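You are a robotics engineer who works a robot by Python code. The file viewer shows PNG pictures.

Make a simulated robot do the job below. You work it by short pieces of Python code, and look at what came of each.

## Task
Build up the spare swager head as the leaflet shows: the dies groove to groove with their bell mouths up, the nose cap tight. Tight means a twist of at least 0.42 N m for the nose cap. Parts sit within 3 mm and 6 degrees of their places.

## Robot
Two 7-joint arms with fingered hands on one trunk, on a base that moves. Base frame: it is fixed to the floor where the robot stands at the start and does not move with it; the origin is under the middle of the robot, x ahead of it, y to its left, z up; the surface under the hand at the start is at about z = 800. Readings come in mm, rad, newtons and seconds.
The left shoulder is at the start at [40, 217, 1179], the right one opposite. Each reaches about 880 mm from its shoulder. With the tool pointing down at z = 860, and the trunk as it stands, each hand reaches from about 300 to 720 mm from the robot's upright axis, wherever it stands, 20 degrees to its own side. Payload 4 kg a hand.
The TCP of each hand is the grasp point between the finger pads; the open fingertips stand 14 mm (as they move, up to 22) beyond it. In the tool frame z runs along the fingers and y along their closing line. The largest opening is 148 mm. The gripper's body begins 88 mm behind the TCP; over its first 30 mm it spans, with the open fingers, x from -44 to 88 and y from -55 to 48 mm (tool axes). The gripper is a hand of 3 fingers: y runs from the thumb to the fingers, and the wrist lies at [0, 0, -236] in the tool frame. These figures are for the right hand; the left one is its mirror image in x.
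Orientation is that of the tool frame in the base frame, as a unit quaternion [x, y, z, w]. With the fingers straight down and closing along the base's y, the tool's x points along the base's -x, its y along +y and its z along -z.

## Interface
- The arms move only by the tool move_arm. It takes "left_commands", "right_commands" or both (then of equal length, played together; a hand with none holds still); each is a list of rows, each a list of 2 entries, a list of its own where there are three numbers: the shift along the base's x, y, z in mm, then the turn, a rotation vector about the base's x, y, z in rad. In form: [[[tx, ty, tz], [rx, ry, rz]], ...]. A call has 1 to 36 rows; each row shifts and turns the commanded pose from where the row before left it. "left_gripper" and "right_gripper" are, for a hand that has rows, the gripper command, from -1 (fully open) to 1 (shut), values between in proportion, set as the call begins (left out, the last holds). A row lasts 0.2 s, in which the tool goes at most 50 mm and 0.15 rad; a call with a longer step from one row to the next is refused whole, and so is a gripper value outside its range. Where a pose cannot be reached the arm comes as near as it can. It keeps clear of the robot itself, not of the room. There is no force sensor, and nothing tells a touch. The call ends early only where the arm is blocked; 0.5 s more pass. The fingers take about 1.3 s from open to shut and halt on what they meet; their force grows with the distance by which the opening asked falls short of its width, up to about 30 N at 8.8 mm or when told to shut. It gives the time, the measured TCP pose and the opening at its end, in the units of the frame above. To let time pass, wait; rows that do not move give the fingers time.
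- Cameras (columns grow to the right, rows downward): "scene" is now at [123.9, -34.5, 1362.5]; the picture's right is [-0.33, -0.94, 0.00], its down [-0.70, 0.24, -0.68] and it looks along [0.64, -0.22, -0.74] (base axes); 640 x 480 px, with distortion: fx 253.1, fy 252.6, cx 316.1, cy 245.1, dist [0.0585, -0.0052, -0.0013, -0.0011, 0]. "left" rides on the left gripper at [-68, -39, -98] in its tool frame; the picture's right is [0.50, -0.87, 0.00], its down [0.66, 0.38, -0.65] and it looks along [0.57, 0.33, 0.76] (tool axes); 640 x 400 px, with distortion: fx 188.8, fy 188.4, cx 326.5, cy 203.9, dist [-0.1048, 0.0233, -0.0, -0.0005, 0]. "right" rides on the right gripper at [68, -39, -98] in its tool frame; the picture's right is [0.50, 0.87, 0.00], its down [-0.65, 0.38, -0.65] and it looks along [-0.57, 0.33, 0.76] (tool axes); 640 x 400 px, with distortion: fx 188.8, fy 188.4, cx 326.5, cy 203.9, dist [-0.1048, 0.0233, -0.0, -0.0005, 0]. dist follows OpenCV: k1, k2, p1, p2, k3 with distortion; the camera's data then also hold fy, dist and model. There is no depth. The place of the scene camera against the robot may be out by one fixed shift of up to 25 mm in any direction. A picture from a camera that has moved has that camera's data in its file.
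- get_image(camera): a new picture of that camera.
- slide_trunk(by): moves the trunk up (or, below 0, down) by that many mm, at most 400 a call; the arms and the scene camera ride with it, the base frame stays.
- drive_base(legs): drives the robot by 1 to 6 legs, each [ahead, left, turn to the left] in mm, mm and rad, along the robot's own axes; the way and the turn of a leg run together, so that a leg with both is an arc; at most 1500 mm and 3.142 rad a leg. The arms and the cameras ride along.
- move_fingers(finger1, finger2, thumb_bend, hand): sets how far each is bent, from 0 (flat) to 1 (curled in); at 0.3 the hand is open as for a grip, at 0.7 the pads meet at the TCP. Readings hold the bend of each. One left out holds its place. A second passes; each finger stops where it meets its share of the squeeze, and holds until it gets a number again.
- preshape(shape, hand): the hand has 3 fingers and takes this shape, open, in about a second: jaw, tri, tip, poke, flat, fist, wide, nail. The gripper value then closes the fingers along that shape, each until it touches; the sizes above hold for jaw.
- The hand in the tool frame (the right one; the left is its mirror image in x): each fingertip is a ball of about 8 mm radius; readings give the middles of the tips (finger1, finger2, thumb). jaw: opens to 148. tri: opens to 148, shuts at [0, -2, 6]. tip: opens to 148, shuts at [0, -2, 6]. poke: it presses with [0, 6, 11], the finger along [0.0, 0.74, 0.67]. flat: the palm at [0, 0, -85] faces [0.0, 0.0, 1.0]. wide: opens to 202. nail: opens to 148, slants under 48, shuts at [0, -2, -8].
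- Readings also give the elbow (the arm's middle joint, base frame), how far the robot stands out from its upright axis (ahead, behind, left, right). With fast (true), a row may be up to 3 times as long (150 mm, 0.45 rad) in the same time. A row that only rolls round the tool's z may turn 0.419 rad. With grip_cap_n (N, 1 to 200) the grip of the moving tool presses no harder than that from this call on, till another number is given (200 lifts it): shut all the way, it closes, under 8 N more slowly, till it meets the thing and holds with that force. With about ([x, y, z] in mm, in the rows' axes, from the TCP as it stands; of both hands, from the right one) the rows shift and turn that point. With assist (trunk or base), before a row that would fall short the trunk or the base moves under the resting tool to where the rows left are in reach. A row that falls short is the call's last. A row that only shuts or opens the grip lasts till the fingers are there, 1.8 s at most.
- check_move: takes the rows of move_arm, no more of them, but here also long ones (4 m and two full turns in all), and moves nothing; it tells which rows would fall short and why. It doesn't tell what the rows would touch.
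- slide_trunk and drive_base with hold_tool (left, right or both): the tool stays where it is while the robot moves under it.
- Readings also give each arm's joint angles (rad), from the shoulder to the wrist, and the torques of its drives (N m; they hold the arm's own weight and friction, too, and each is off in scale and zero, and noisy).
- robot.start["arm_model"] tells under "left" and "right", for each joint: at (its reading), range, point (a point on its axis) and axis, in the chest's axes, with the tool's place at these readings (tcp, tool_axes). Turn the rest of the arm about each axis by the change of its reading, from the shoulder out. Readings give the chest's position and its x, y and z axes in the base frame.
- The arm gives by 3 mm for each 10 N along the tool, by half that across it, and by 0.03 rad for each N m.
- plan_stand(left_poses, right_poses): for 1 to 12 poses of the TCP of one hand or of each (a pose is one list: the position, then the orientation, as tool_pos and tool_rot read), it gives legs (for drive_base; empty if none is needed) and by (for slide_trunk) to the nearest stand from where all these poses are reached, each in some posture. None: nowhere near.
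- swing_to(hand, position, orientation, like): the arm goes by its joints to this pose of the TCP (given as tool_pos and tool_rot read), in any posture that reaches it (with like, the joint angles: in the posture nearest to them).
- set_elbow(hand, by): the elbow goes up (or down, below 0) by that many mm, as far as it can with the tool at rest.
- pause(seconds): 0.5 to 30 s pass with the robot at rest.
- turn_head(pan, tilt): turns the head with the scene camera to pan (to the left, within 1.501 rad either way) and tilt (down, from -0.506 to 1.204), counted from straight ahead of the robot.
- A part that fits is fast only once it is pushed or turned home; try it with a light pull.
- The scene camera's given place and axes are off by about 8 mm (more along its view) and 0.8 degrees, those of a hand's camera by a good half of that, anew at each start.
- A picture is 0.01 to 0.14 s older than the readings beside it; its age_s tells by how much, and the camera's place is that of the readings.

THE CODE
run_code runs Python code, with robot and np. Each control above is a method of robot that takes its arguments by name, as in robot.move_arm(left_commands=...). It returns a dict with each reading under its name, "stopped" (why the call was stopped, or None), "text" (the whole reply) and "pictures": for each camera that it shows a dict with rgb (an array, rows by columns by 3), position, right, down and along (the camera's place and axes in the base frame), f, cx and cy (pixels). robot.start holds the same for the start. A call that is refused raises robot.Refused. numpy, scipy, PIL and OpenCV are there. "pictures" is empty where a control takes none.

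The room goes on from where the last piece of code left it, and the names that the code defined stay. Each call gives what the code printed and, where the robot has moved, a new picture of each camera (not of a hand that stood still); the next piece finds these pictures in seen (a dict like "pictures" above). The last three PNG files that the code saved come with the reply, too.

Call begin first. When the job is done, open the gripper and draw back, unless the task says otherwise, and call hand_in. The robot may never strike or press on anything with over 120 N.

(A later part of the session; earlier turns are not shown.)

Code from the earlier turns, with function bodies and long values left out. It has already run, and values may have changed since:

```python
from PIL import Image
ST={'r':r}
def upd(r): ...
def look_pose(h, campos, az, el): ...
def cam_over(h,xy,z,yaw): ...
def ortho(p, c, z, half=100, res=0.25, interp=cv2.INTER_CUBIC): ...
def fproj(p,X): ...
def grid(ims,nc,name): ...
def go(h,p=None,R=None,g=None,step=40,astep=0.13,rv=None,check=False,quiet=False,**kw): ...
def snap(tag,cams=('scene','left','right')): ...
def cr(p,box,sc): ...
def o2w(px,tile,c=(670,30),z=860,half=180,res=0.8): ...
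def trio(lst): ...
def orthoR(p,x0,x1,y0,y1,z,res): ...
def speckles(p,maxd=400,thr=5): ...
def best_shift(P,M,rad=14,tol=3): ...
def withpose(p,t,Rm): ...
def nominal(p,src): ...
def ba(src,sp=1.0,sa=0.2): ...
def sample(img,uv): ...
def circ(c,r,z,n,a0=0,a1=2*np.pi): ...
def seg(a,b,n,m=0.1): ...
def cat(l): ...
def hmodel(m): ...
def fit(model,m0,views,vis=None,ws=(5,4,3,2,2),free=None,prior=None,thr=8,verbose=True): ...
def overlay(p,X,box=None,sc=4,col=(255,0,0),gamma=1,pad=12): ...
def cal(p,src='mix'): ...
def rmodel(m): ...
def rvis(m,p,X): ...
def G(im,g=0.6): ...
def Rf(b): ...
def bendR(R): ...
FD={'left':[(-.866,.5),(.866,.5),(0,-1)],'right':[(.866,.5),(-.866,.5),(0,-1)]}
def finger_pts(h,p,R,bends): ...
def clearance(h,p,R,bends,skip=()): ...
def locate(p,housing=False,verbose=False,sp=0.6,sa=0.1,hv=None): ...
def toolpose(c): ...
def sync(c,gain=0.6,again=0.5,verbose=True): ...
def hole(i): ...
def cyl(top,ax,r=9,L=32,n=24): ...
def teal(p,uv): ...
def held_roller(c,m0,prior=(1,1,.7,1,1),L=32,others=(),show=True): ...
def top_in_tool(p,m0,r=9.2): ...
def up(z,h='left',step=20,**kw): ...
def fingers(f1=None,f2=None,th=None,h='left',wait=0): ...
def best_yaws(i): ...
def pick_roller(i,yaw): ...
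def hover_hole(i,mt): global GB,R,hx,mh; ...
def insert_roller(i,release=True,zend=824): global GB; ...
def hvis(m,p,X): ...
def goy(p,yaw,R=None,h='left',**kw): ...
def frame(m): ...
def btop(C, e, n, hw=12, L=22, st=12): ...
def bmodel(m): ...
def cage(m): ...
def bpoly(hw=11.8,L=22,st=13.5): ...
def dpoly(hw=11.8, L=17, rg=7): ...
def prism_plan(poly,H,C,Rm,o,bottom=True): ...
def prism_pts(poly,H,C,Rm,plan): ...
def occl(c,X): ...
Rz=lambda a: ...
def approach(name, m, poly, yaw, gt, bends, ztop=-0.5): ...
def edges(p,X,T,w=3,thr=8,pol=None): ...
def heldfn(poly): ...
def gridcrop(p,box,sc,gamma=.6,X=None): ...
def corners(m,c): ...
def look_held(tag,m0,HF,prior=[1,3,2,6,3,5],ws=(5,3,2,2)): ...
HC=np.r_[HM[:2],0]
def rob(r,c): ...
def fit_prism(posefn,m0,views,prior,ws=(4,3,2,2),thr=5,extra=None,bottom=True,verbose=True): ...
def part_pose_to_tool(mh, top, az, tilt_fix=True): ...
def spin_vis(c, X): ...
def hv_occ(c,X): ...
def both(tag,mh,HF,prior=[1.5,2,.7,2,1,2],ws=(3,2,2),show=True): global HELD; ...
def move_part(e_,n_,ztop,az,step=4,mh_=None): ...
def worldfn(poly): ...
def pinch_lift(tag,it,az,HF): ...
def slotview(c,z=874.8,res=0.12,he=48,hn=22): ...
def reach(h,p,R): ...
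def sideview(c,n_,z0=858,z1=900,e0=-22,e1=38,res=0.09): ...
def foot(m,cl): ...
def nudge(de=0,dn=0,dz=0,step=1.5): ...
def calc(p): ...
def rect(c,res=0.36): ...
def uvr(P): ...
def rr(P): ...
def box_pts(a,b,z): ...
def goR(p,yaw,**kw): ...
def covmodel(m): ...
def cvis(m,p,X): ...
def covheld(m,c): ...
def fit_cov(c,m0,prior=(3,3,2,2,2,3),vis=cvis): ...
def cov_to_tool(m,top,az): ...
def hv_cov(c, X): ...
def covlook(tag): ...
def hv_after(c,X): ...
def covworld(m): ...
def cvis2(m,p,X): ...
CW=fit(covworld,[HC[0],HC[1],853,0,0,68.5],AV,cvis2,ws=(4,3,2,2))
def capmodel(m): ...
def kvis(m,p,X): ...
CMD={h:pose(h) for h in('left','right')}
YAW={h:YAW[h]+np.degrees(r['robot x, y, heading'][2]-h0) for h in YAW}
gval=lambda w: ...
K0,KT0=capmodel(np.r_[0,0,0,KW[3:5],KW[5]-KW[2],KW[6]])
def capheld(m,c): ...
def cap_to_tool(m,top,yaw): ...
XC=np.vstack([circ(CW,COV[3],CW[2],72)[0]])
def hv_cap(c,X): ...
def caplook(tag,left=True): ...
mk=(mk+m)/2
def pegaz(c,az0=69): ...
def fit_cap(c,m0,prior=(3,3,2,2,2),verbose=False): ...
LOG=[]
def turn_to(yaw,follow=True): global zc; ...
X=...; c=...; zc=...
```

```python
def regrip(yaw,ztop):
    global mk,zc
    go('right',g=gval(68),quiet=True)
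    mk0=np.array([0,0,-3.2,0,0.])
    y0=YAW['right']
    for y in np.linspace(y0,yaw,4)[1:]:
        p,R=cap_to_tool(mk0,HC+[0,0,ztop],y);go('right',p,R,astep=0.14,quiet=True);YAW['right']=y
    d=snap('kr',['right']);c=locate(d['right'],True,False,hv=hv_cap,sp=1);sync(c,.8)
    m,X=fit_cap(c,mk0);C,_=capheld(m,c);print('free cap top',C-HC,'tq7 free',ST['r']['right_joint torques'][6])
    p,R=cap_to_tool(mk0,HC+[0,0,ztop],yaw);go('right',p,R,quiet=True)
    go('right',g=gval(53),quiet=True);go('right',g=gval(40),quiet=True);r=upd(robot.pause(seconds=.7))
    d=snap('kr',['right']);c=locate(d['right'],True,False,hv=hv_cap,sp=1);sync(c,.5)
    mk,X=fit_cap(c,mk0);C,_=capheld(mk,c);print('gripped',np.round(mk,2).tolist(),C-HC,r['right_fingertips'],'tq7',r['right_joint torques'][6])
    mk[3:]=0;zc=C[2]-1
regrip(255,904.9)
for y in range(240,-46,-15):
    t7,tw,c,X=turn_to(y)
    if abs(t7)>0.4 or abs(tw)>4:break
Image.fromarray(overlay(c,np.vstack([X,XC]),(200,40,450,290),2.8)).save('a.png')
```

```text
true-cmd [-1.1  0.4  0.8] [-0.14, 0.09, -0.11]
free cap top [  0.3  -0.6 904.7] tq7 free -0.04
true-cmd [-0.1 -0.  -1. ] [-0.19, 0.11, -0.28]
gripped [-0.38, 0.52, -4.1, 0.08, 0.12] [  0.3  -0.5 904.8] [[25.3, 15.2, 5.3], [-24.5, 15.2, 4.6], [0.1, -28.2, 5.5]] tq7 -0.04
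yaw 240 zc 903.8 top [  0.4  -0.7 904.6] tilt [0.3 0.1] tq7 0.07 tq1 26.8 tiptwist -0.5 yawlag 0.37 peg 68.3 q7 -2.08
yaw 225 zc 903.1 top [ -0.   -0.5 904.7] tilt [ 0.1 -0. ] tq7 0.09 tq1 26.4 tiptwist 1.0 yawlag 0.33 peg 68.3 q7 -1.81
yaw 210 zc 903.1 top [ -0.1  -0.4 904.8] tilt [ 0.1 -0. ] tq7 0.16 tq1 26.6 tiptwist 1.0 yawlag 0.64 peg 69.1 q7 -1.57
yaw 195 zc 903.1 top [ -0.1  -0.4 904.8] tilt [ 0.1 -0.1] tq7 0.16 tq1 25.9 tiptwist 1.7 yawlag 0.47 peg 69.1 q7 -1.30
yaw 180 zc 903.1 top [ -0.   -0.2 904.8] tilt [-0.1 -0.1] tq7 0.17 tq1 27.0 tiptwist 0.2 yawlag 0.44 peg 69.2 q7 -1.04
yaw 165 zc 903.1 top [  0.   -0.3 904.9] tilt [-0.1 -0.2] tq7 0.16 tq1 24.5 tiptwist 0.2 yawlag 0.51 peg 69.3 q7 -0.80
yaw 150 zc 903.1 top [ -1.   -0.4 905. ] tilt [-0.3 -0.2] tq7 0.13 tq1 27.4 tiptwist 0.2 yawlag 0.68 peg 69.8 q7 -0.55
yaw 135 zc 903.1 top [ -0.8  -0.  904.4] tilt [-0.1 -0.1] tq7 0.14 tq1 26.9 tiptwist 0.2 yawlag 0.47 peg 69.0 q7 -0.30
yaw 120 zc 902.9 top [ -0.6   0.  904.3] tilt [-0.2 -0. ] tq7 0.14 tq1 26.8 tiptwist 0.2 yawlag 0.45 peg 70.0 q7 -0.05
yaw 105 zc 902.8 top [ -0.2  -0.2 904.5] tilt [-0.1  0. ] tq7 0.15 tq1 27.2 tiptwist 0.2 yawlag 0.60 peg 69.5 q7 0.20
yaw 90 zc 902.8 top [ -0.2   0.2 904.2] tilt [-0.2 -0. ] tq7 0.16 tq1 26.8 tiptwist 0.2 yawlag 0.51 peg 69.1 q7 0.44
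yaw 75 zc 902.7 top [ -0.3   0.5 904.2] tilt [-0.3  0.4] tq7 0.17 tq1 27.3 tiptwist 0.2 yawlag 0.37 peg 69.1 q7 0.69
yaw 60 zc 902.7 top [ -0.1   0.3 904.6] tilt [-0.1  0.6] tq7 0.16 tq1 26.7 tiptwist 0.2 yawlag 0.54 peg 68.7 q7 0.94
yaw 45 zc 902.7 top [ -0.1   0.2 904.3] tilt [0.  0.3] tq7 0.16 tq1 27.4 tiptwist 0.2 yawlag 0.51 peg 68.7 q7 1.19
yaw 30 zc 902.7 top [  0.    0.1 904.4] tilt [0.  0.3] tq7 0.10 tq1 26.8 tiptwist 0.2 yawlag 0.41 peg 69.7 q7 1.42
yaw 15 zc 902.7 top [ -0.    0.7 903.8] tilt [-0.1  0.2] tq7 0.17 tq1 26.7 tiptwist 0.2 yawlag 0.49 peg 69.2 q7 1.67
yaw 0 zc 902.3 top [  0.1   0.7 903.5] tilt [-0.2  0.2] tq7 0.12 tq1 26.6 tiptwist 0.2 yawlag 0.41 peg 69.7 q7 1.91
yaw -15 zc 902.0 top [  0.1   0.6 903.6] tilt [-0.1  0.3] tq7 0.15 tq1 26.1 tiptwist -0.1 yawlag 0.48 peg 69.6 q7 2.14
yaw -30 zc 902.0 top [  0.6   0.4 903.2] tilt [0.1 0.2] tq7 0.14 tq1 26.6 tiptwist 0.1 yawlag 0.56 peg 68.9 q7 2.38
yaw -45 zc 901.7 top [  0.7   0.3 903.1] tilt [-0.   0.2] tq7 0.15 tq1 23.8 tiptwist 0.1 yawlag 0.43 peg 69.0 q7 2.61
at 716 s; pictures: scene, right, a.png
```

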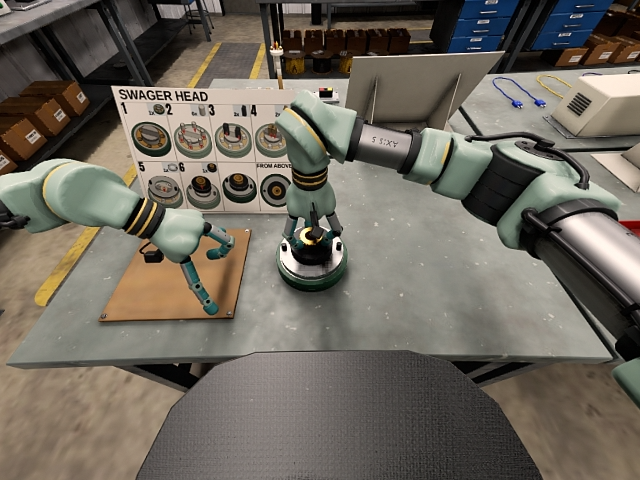

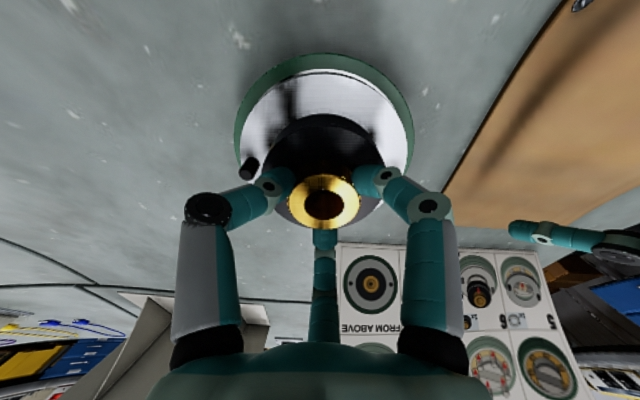

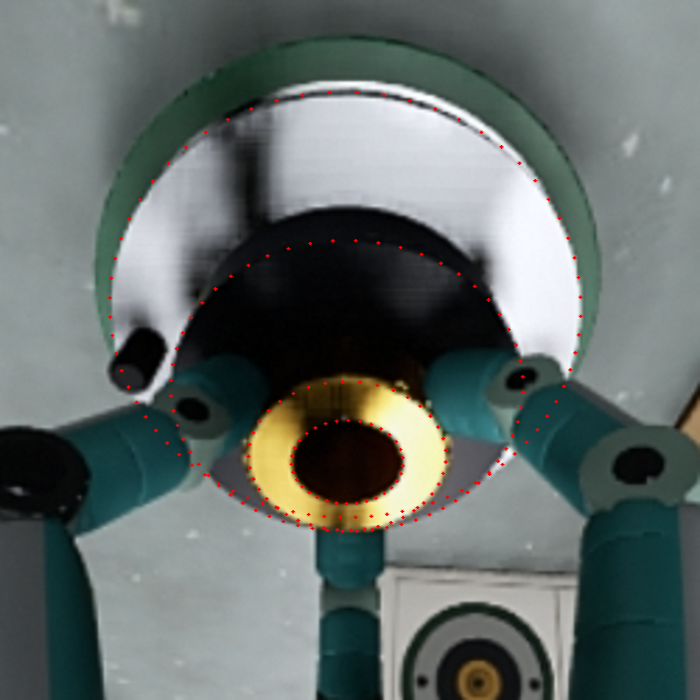

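```python
regrip(255,903.0)
for y in range(243,-46,-12):
    t7,tw,c,X=turn_to(y)
    if abs(t7)>0.3 or abs(tw)>4:break
Image.fromarray(overlay(c,np.vstack([X,XC]),(200,40,450,290),2.8)).save('a.png')
```

```text
true-cmd [-1.2 -0.8  0.8] [0.11, -0.07, 0.15]
free cap top [  0.3  -0.5 903.2] tq7 free -0.05
true-cmd [-0.7  0.1 -0.3] [0.11, -0.04, 0.02]
gripped [-0.33, 1.15, -3.65, 0.19, -0.19] [  0.4  -0.5 903.1] [[24.6, 15.6, 4.8], [-25.6, 15.5, 4.5], [-0.2, -29.0, 5.7]] tq7 0.01
yaw 243 zc 902.1 top [  0.4  -0.5 903.3] tilt [ 0.2 -0. ] tq7 0.16 tq1 22.7 tiptwist 0.3 yawlag 0.06 peg 68.3 q7 -2.12
yaw 231 zc 901.8 top [  0.   -0.5 903.1] tilt [ 0.2 -0. ] tq7 0.11 tq1 23.6 tiptwist 0.3 yawlag 0.06 peg 68.3 q7 -1.91
yaw 219 zc 901.6 top [ -0.   -0.6 903.2] tilt [ 0.1 -0.1] tq7 0.16 tq1 23.6 tiptwist 0.3 yawlag 0.26 peg 69.3 q7 -1.71
yaw 207 zc 901.6 top [ -0.   -0.5 903.1] tilt [ 0.1 -0.2] tq7 0.16 tq1 23.9 tiptwist 1.1 yawlag 0.19 peg 69.1 q7 -1.50
yaw 195 zc 901.6 top [ -0.1  -0.4 903.1] tilt [ 0.1 -0.1] tq7 0.14 tq1 23.8 tiptwist 1.1 yawlag 0.17 peg 69.1 q7 -1.30
yaw 183 zc 901.6 top [ -0.2  -0.2 903. ] tilt [ 0.  -0.1] tq7 0.14 tq1 23.4 tiptwist 0.4 yawlag -0.00 peg 69.4 q7 -1.09
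yaw 171 zc 901.5 top [ -0.1  -0.2 903.1] tilt [-0.2 -0.1] tq7 0.16 tq1 24.5 tiptwist 0.4 yawlag 0.33 peg 69.3 q7 -0.89
yaw 159 zc 901.5 top [  0.   -0.1 903.3] tilt [-0.2 -0.2] tq7 0.13 tq1 24.2 tiptwist 0.9 yawlag 0.24 peg 69.4 q7 -0.69
yaw 147 zc 901.5 top [ -0.1  -0.2 903.1] tilt [-0.3 -0.1] tq7 0.15 tq1 24.6 tiptwist 0.9 yawlag 0.14 peg 69.5 q7 -0.48
yaw 135 zc 901.5 top [ -0.4   0.  902.8] tilt [-0.1 -0. ] tq7 0.16 tq1 24.8 tiptwist 0.9 yawlag 0.30 peg 67.5 q7 -0.29
yaw 123 zc 901.3 top [ -0.6   0.1 902.5] tilt [-0.1 -0. ] tq7 0.13 tq1 25.4 tiptwist 0.9 yawlag 0.29 peg 71.3 q7 -0.09
yaw 111 zc 901.0 top [ -0.2  -0.1 902.8] tilt [-0.1  0. ] tq7 0.13 tq1 25.1 tiptwist 0.9 yawlag 0.37 peg 69.5 q7 0.11
yaw 99 zc 901.0 top [ -0.1  -0.  902.8] tilt [-0.1 -0. ] tq7 0.14 tq1 25.2 tiptwist 0.9 yawlag 0.51 peg 69.8 q7 0.31
yaw 87 zc 901.0 top [ -0.2   0.5 902.6] tilt [-0.2  0.2] tq7 0.12 tq1 25.2 tiptwist 0.3 yawlag 0.46 peg 68.7 q7 0.51
yaw 75 zc 901.0 top [ -0.2   0.7 902.5] tilt [-0.3  0.5] tq7 0.19 tq1 24.9 tiptwist 0.3 yawlag 0.04 peg 69.2 q7 0.72
yaw 63 zc 901.0 top [ -0.3   0.2 903. ] tilt [-0.2  0.6] tq7 0.16 tq1 25.6 tiptwist 0.7 yawlag 0.44 peg 68.4 q7 0.91
yaw 51 zc 901.0 top [  0.1   0.2 902.9] tilt [0.1 0.5] tq7 0.14 tq1 25.4 tiptwist 0.7 yawlag 0.07 peg 68.7 q7 1.11
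yaw 39 zc 901.0 top [  0.1   0.2 902.5] tilt [-0.1  0.2] tq7 0.15 tq1 25.8 tiptwist 0.7 yawlag 0.30 peg 70.0 q7 1.31
yaw 27 zc 901.0 top [ -0.2   0.5 902.5] tilt [-0.1  0.3] tq7 0.14 tq1 25.2 tiptwist 0.3 yawlag 0.28 peg 69.5 q7 1.51
yaw 15 zc 901.0 top [ -0.1   0.7 902.3] tilt [0.1 0.4] tq7 0.14 tq1 25.7 tiptwist 1.5 yawlag 0.47 peg 69.1 q7 1.69
yaw 3 zc 900.8 top [  0.4   0.8 901.7] tilt [0.  0.1] tq7 0.12 tq1 25.6 tiptwist 1.5 yawlag 0.16 peg 69.5 q7 1.88
yaw -9 zc 900.2 top [  0.2   0.5 902.1] tilt [0.2 0.3] tq7 0.14 tq1 25.7 tiptwist 1.5 yawlag 0.16 peg 69.3 q7 2.08
yaw -21 zc 900.2 top [  0.1   0.4 902. ] tilt [-0.   0.3] tq7 0.14 tq1 23.9 tiptwist -0.7 yawlag 0.26 peg 68.9 q7 2.27
yaw -33 zc 900.2 top [  0.7   0.3 901.5] tilt [0.  0.1] tq7 0.14 tq1 24.4 tiptwist -0.7 yawlag 0.34 peg 68.6 q7 2.46
yaw -45 zc 900.0 top [  0.8   0.1 901.5] tilt [0.2 0. ] tq7 0.17 tq1 23.9 tiptwist -0.2 yawlag 0.16 peg 69.0 q7 2.65
at 757 s; pictures: scene, a.png
```

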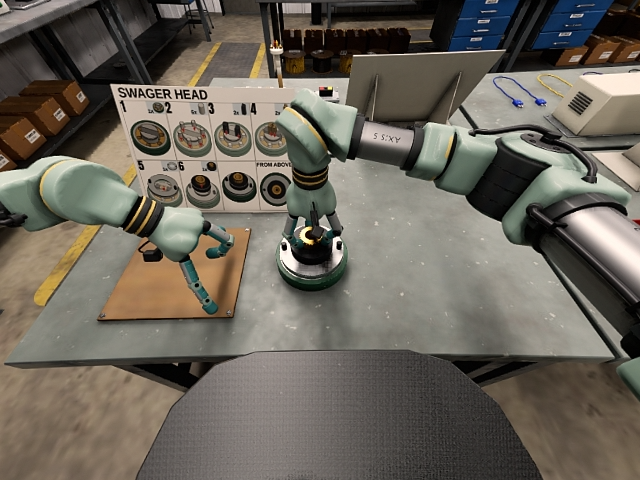

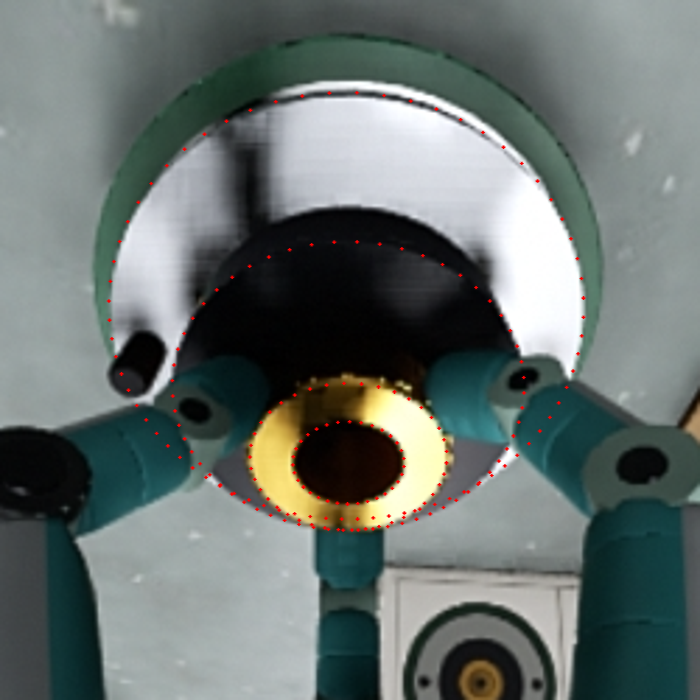

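```python
regrip(220,901.5)
for y in range(212,-46,-8):
    t7,tw,c,X=turn_to(y)
    if abs(t7)>0.28 or abs(tw)>4:break
Image.fromarray(overlay(c,np.vstack([X,XC]),(200,40,450,290),2.8)).save('a.png')
```

```text
true-cmd [-0.9 -0.2  1.1] [-0.36, -0.08, 0.09]
free cap top [  0.1  -0.6 901.5] tq7 free -0.04
true-cmd [-1.   0.1 -0.8] [0.02, -0.18, 0.16]
gripped [0.25, 1.16, -4.08, 0.24, -0.11] [ -0.1  -0.6 901.6] [[26.0, 14.6, 4.3], [-25.3, 15.1, 4.9], [0.2, -28.7, 4.9]] tq7 0.09
yaw 212 zc 900.6 top [ -0.2  -0.4 901.6] tilt [ 0.1 -0. ] tq7 0.13 tq1 25.1 tiptwist -0.4 yawlag 0.34 peg 69.0 q7 -1.58
yaw 204 zc 900.1 top [ -0.1  -0.3 901.6] tilt [ 0.1 -0.1] tq7 0.09 tq1 23.8 tiptwist -0.4 yawlag -0.18 peg 69.1 q7 -1.44
yaw 196 zc 900.1 top [ -0.1  -0.6 901.4] tilt [ 0.1 -0.1] tq7 0.15 tq1 24.0 tiptwist 1.1 yawlag 0.03 peg 69.2 q7 -1.31
yaw 188 zc 899.9 top [ -0.3  -0.4 901.6] tilt [-0.2 -0.2] tq7 0.17 tq1 23.8 tiptwist 1.1 yawlag 0.09 peg 69.2 q7 -1.18
yaw 180 zc 899.9 top [ -0.3  -0.3 901.4] tilt [-0.  0.] tq7 0.13 tq1 24.6 tiptwist 0.1 yawlag 0.14 peg 69.4 q7 -1.04
yaw 172 zc 899.9 top [ -0.1  -0.3 901.6] tilt [-0.1 -0.1] tq7 0.14 tq1 25.2 tiptwist -0.5 yawlag 0.09 peg 69.1 q7 -0.90
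yaw 164 zc 899.9 top [ -0.   -0.3 901.7] tilt [-0.2 -0.3] tq7 0.13 tq1 25.4 tiptwist -0.5 yawlag 0.15 peg 69.5 q7 -0.77
yaw 156 zc 899.9 top [ -0.2  -0.4 901.7] tilt [-0.4 -0.2] tq7 0.16 tq1 25.4 tiptwist -0.5 yawlag 0.13 peg 69.4 q7 -0.63
yaw 148 zc 899.9 top [ -1.2  -0.3 901.7] tilt [-0.6 -0.1] tq7 0.15 tq1 24.8 tiptwist -0.5 yawlag 0.19 peg 70.0 q7 -0.50
yaw 140 zc 899.9 top [ -0.2   0.1 901.3] tilt [-0.1 -0. ] tq7 0.15 tq1 25.9 tiptwist -0.4 yawlag 0.05 peg 69.8 q7 -0.36
yaw 132 zc 899.8 top [ -0.4  -0.1 901.5] tilt [-0.4  0.1] tq7 0.13 tq1 26.0 tiptwist -0.4 yawlag 0.13 peg 69.0 q7 -0.23
yaw 124 zc 899.8 top [ -0.4  -0.1 901.4] tilt [-0.3 -0.1] tq7 0.18 tq1 25.0 tiptwist -0.3 yawlag 0.15 peg 69.0 q7 -0.10
yaw 116 zc 899.8 top [ -0.1   0.  901.2] tilt [-0.  0.] tq7 0.14 tq1 25.0 tiptwist 0.3 yawlag 0.19 peg 69.8 q7 0.03
yaw 108 zc 899.7 top [ -0.1  -0.1 901.4] tilt [-0.1  0.1] tq7 0.15 tq1 24.6 tiptwist -0.7 yawlag 0.16 peg 69.8 q7 0.17
yaw 100 zc 899.7 top [ -0.2  -0.  901.3] tilt [-0.1  0.1] tq7 0.16 tq1 26.5 tiptwist -0.7 yawlag 0.30 peg 69.7 q7 0.30
yaw 92 zc 899.7 top [ -0.1   0.3 901.1] tilt [-0.2 -0.1] tq7 0.11 tq1 26.3 tiptwist -0.7 yawlag -0.07 peg 69.2 q7 0.44
yaw 84 zc 899.6 top [ -0.2   0.8 901. ] tilt [-0.2  0.3] tq7 0.17 tq1 26.5 tiptwist -0.7 yawlag 0.19 peg 69.2 q7 0.58
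yaw 76 zc 899.5 top [ -0.2   0.5 901.1] tilt [-0.2  0.5] tq7 0.15 tq1 25.7 tiptwist -0.7 yawlag 0.29 peg 69.2 q7 0.70
yaw 68 zc 899.5 top [ -0.1   0.5 900.9] tilt [-0.1  0.4] tq7 0.15 tq1 25.4 tiptwist -0.7 yawlag 0.16 peg 68.8 q7 0.84
yaw 60 zc 899.4 top [ -0.2   0.4 901.2] tilt [-0.1  0.6] tq7 0.12 tq1 26.1 tiptwist -0.7 yawlag -0.00 peg 68.4 q7 0.97
yaw 52 zc 899.4 top [  0.    0.2 901.3] tilt [0.1 0.4] tq7 0.16 tq1 26.0 tiptwist -0.7 yawlag 0.34 peg 68.6 q7 1.10
yaw 44 zc 899.4 top [ -0.1   0.2 901.5] tilt [-0.   0.4] tq7 0.17 tq1 25.9 tiptwist -0.7 yawlag -0.04 peg 68.5 q7 1.24
yaw 36 zc 899.4 top [  0.2   0.2 901.1] tilt [-0.   0.2] tq7 0.12 tq1 26.1 tiptwist -0.1 yawlag 0.07 peg 69.9 q7 1.36
yaw 28 zc 899.4 top [ -0.1   0.3 901.2] tilt [-0.   0.3] tq7 0.24 tq1 25.8 tiptwist -1.0 yawlag 0.18 peg 69.3 q7 1.49
yaw 20 zc 899.4 top [  0.1   0.7 900.8] tilt [-0.   0.2] tq7 0.27 tq1 25.1 tiptwist -0.8 yawlag 0.53 peg 68.6 q7 1.61
yaw 12 zc 899.3 top [  0.3   0.7 900.6] tilt [-0.   0.2] tq7 0.38 tq1 24.3 tiptwist -0.7 yawlag 0.46 peg 68.4 q7 1.75
at 793 s; pictures: scene, right, a.png
```

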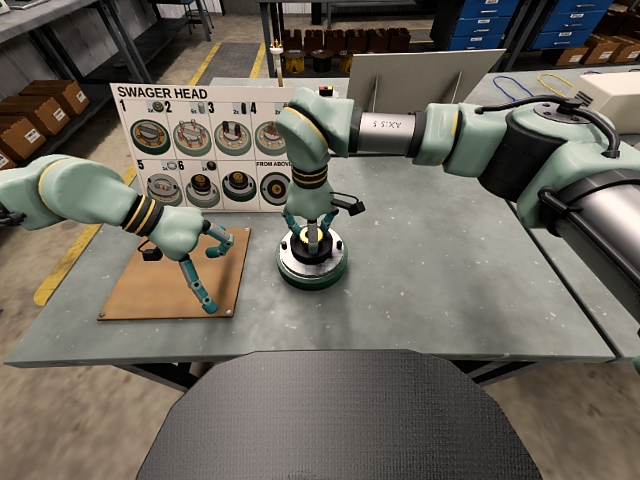

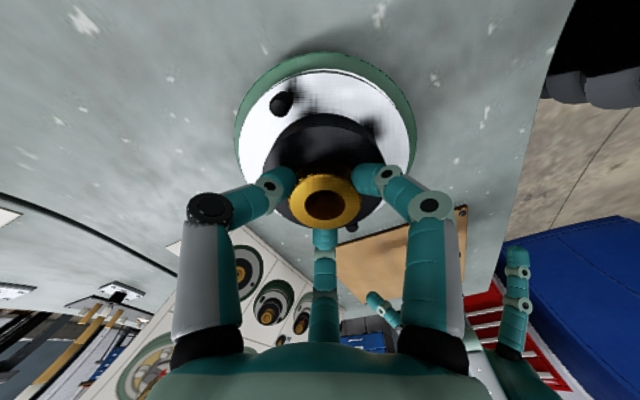

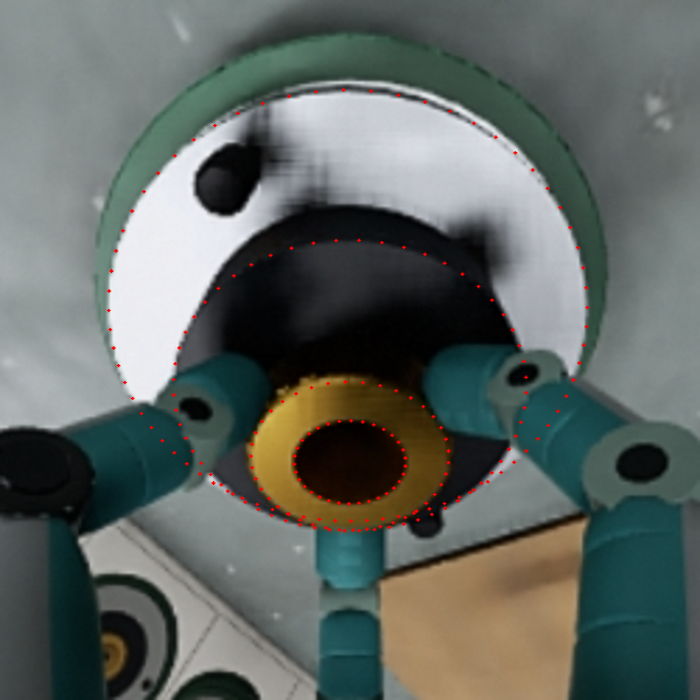

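```python
for y in (8,4,0):
    t7,tw,c,X=turn_to(y)
    if t7>0.8: break
print(ST['r']['right_fingertips'])
```

```text
yaw 8 zc 899.1 top [  0.3   0.8 900.5] tilt [-0.1  0.2] tq7 0.48 tq1 23.8 tiptwist -0.7 yawlag 0.67 peg 68.4 q7 1.81
yaw 4 zc 899.0 top [  0.4   0.7 900.5] tilt [-0.1  0.2] tq7 0.57 tq1 23.7 tiptwist -1.5 yawlag 0.99 peg 68.6 q7 1.87
yaw 0 zc 899.0 top [  0.4   0.7 900.3] tilt [-0.2  0.1] tq7 0.65 tq1 23.4 tiptwist -1.5 yawlag 0.87 peg 68.5 q7 1.94
[[27.0, 14.3, 5.9], [-25.0, 16.0, 4.9], [0.1, -28.2, 5.2]]
at 795 s; pictures: scene, right
```

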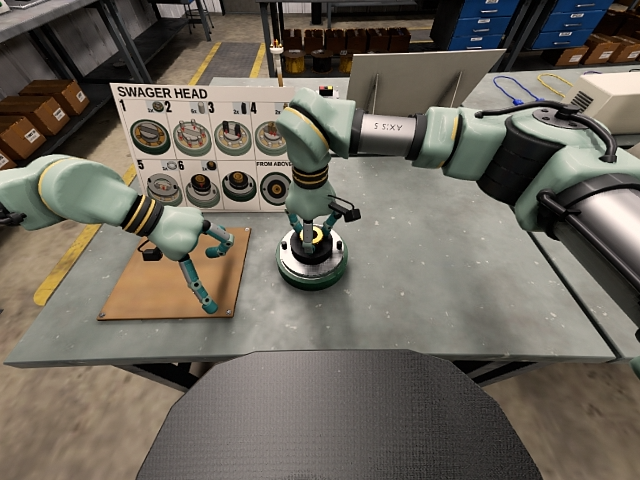

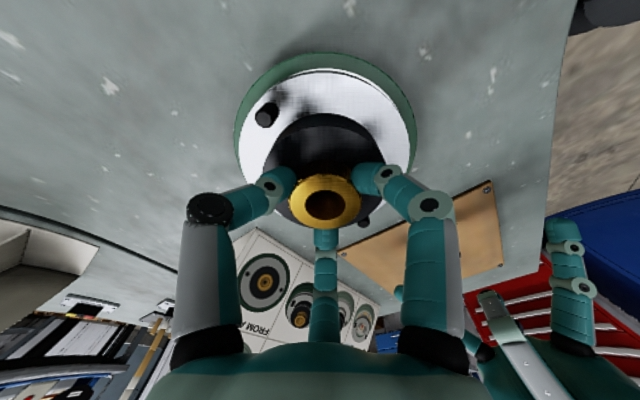

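```python
for y in (-4,-8,-12):
    t7,tw,c,X=turn_to(y)
    if t7>0.85: break
print(ST['r']['right_fingertips'])
print([round(upd(robot.pause(seconds=.5))['right_joint torques'][6],2) for i in range(4)])
```

```text
yaw -4 zc 898.8 top [  0.3   0.7 900.3] tilt [-0.2  0.2] tq7 0.79 tq1 24.5 tiptwist -1.5 yawlag 1.02 peg 68.5 q7 2.00
yaw -8 zc 898.8 top [  0.4   0.7 900.3] tilt [-0.1  0.2] tq7 0.78 tq1 23.4 tiptwist -1.5 yawlag 1.28 peg 68.7 q7 2.06
yaw -12 zc 898.8 top [  0.6   0.6 900.4] tilt [-0.1  0.2] tq7 1.04 tq1 24.3 tiptwist -1.5 yawlag 1.55 peg 68.3 q7 2.12
[[27.0, 14.3, 5.9], [-25.0, 16.0, 4.9], [0.1, -28.2, 5.2]]
[0.96, 1.02, 0.98, 1.02]
at 799 s; pictures: scene, right
```

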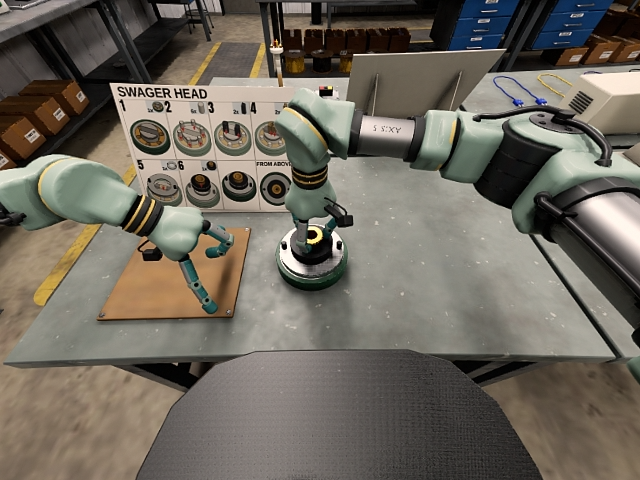

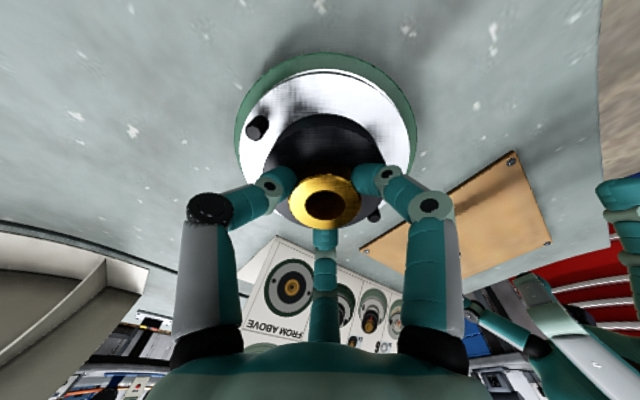

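```python
go('right',g=gval(68),quiet=True)
r=upd(robot.pause(seconds=.7))
print('tq7 after release',r['right_joint torques'][6],r['right_fingertips'],r['right_tool_pos'])
d=snap('rel',['right']);c=locate(d['right'],True,False,hv=hv_cap,sp=1)
m,X=fit_cap(c,mk);C,Rm=capheld(m,c);print('cap top',np.round(C-HC,1),'tilt',np.round(np.degrees(Rm[:2,2]),1),'peg',pegaz(c))
up(960,h='right')
print(ST['r']['right_tool_pos'])
```

```text
tq7 after release 0.03 [[36.3, 20.3, 5.5], [-36.4, 21.6, 4.7], [-0.3, -41.6, 6.5]] [576.7, -261.7, 895.0]
cap top [  0.8   0.5 900.2] tilt [-0.1  0. ] peg 68.27669727070337
[577.2, -262.7, 961.1]
at 802 s; pictures: scene, right
```

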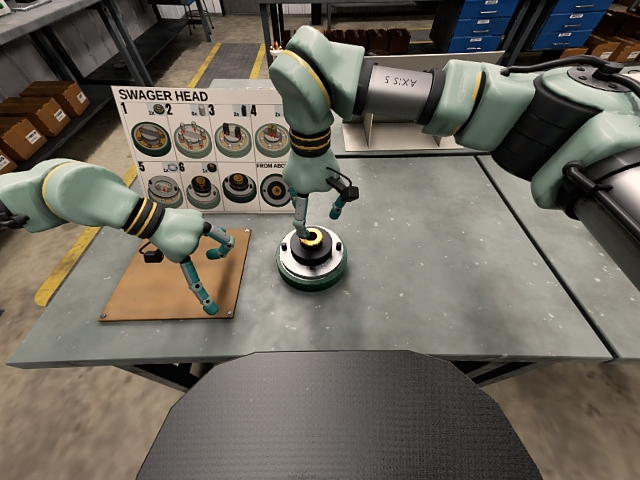

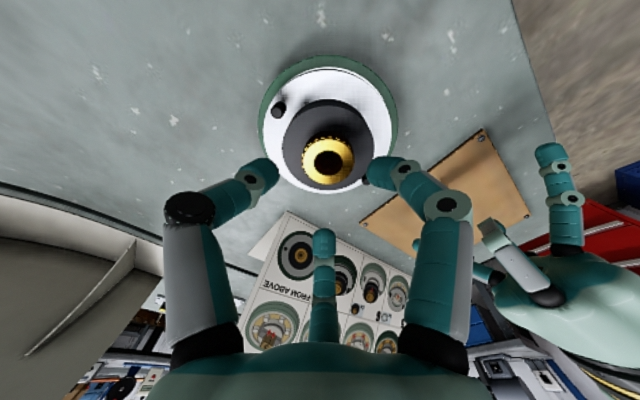

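```python
up(1020,h='right')
go('right',g=-1,quiet=True)
from PIL import Image
pl=robot.get_image(camera='left')['pictures']['left']
ps=robot.get_image(camera='scene')['pictures']['scene']
def prj(p,X):
    v=np.array(X)-np.array(p['position'])
    return p['cx']+p['f']*v@np.array(p['right'])/(v@np.array(p['along'])), p['cy']+p['f']*v@np.array(p['down'])/(v@np.array(p['along']))
u,v=prj(pl,HC+[0,0,860]);print(u,v)
Image.fromarray(pl['rgb']).crop((int(u-130),int(v-110),int(u+130),int(v+110))).resize((1040,880),Image.LANCZOS).save('fin_left.png')
Image.fromarray(ps['rgb']).crop((100,70,380,310)).resize((1120,960),Image.LANCZOS).save('fin_scene.png')
print(CMD)
```

```text
358.2188034421367 180.00366072094494
{'left': (array([571.1, -98. , 913.1]), Rotation.from_matrix(array([[ 0.3, -0.9, -0.2],
                            [-0.8, -0.1, -0.6],
                            [ 0.6,  0.3, -0.8]]))), 'right': (array([ 578.6, -258.8, 1020. ]), Rotation.from_matrix(array([[-1. ,  0.2,  0. ],
                            [ 0.2,  1. ,  0. ],
                            [ 0. ,  0. , -1. ]])))}
at 805 s; pictures: scene, right, fin_left.png, fin_scene.png
```

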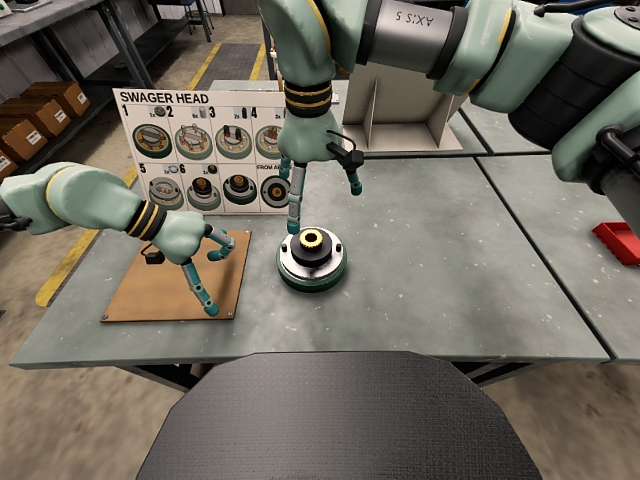

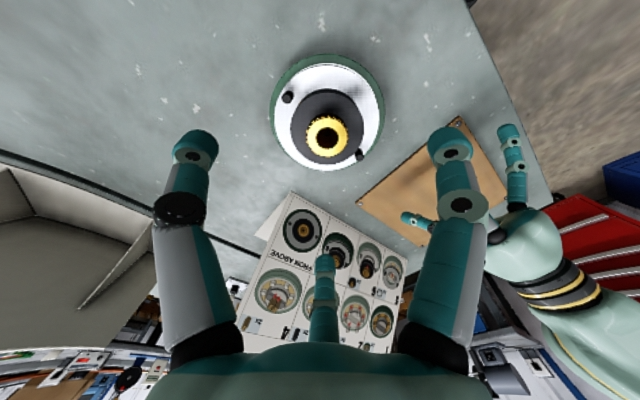

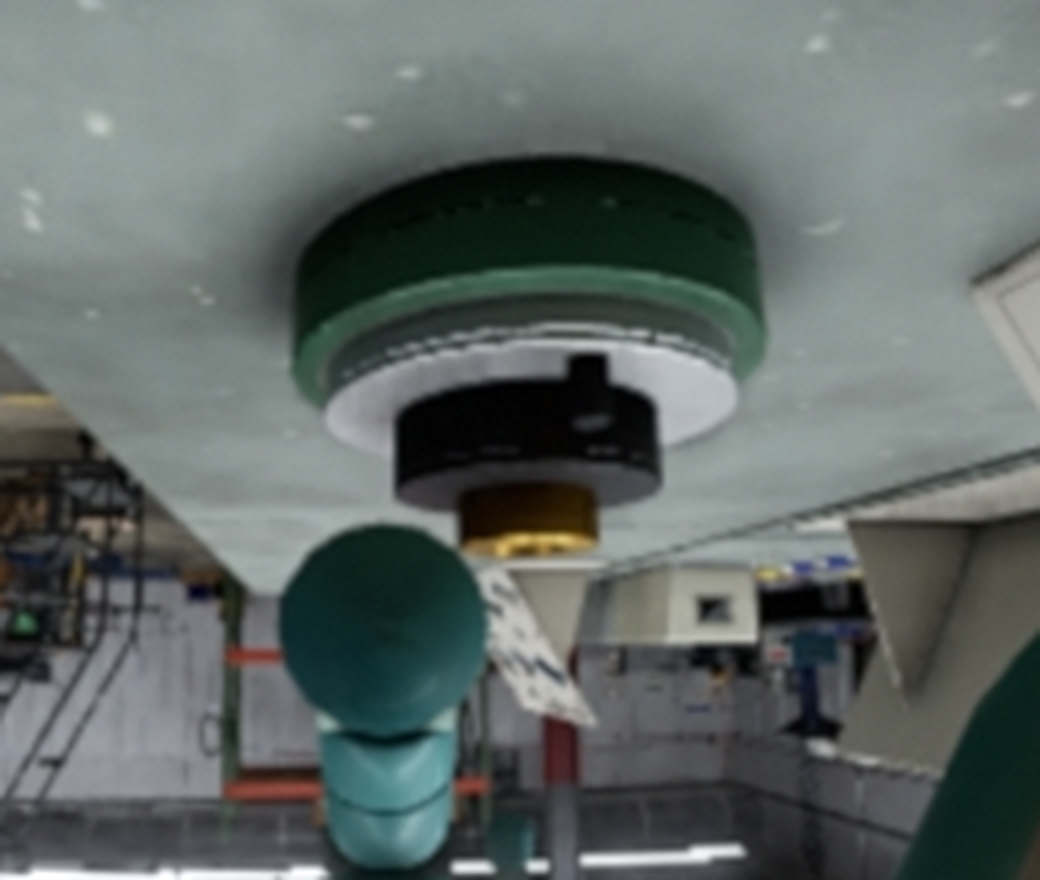

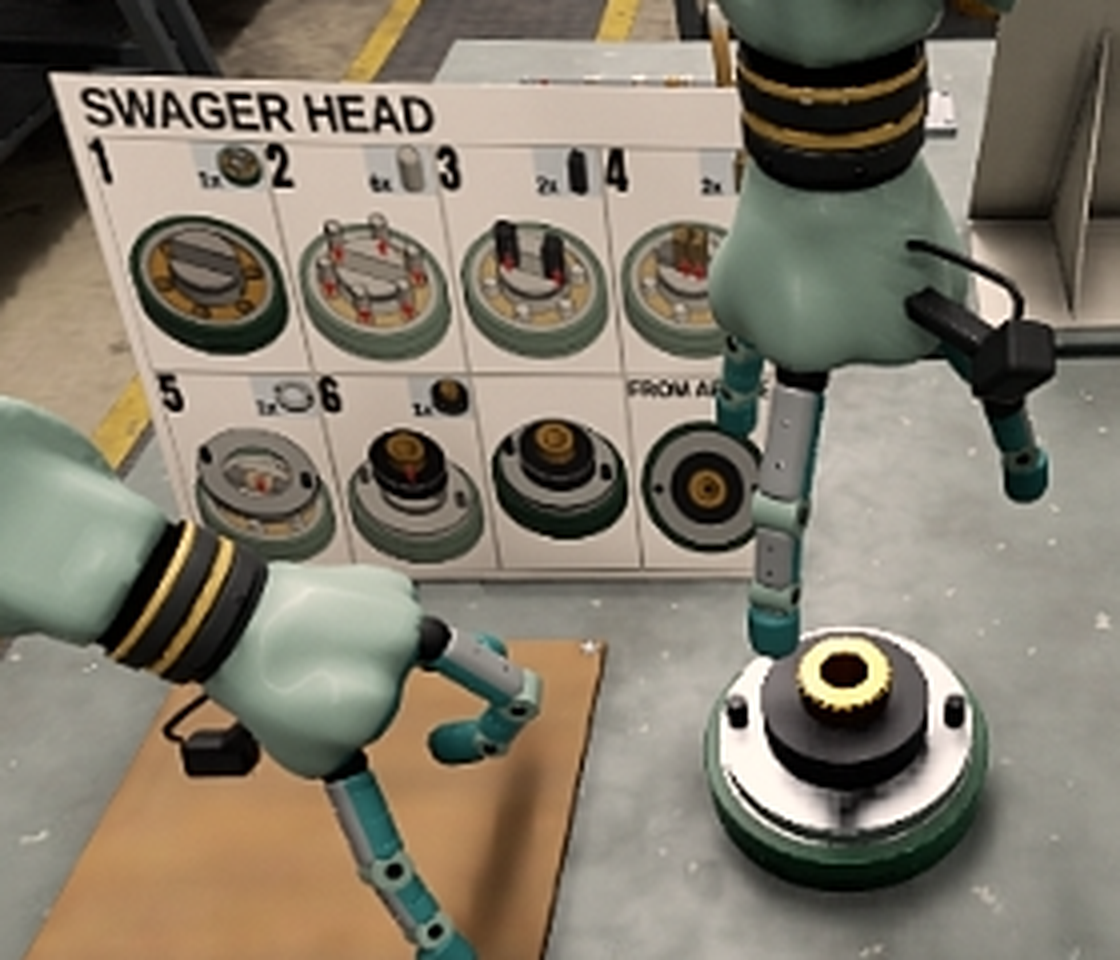

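```python
p,R=CMD['left']
go('left',p+np.array([-10,40,110]),R,quiet=True)
r=upd(robot.preshape(shape='jaw',hand='left'))
p,R=CMD['right']
go('right',p+np.array([-90,-130,20]),R,quiet=True)
r=upd(robot.pause(seconds=2))
print(r['left_tool_pos'],r['left_gripper_width'],r['right_tool_pos'],r['right_gripper_width'])
ps=robot.get_image(camera='scene')['pictures']['scene']
Image.fromarray(ps['rgb']).crop((100,70,420,330)).resize((1120,910),Image.LANCZOS).save('fin_scene.png')
```

```text
[561.5, -61.7, 1022.7] 147.9 [486.4, -392.6, 1040.9] 147.3
at 810 s; pictures: scene, right, left, fin_scene.png
```

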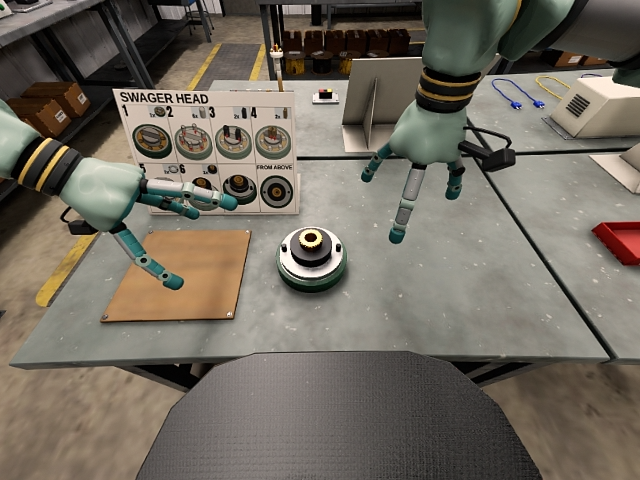

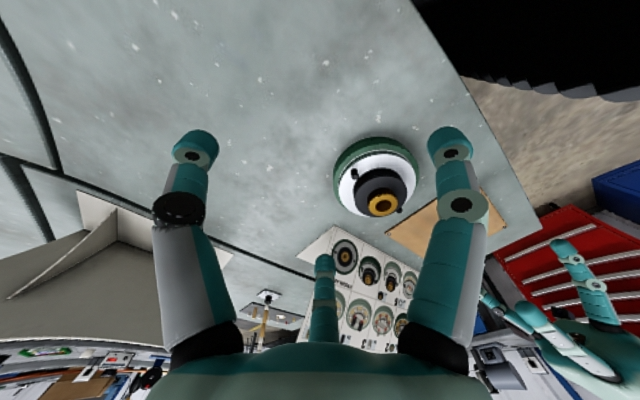

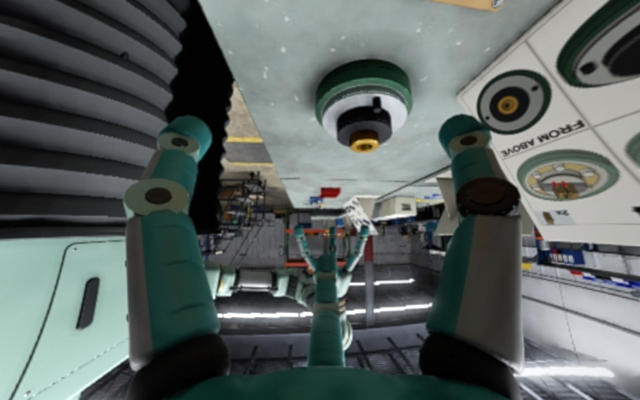

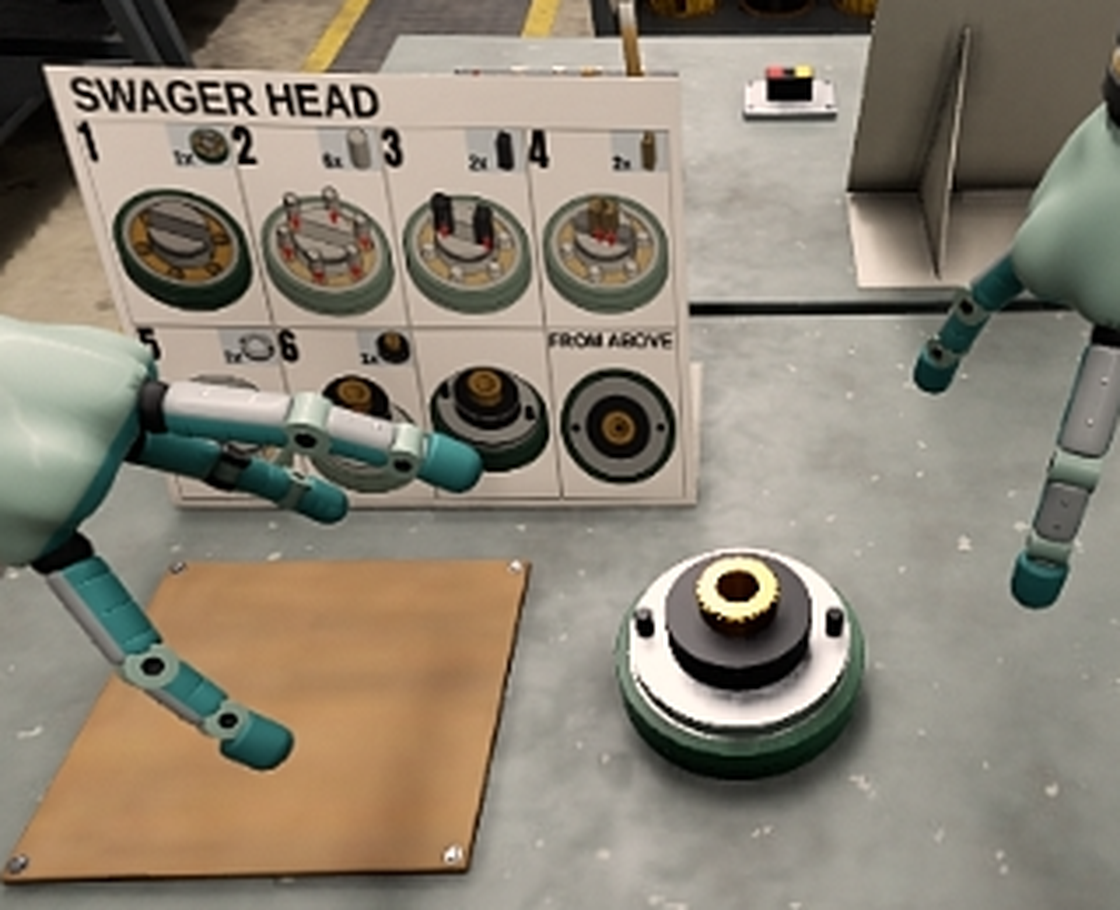

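Request:
hand_in()

```text
Handed in.
```

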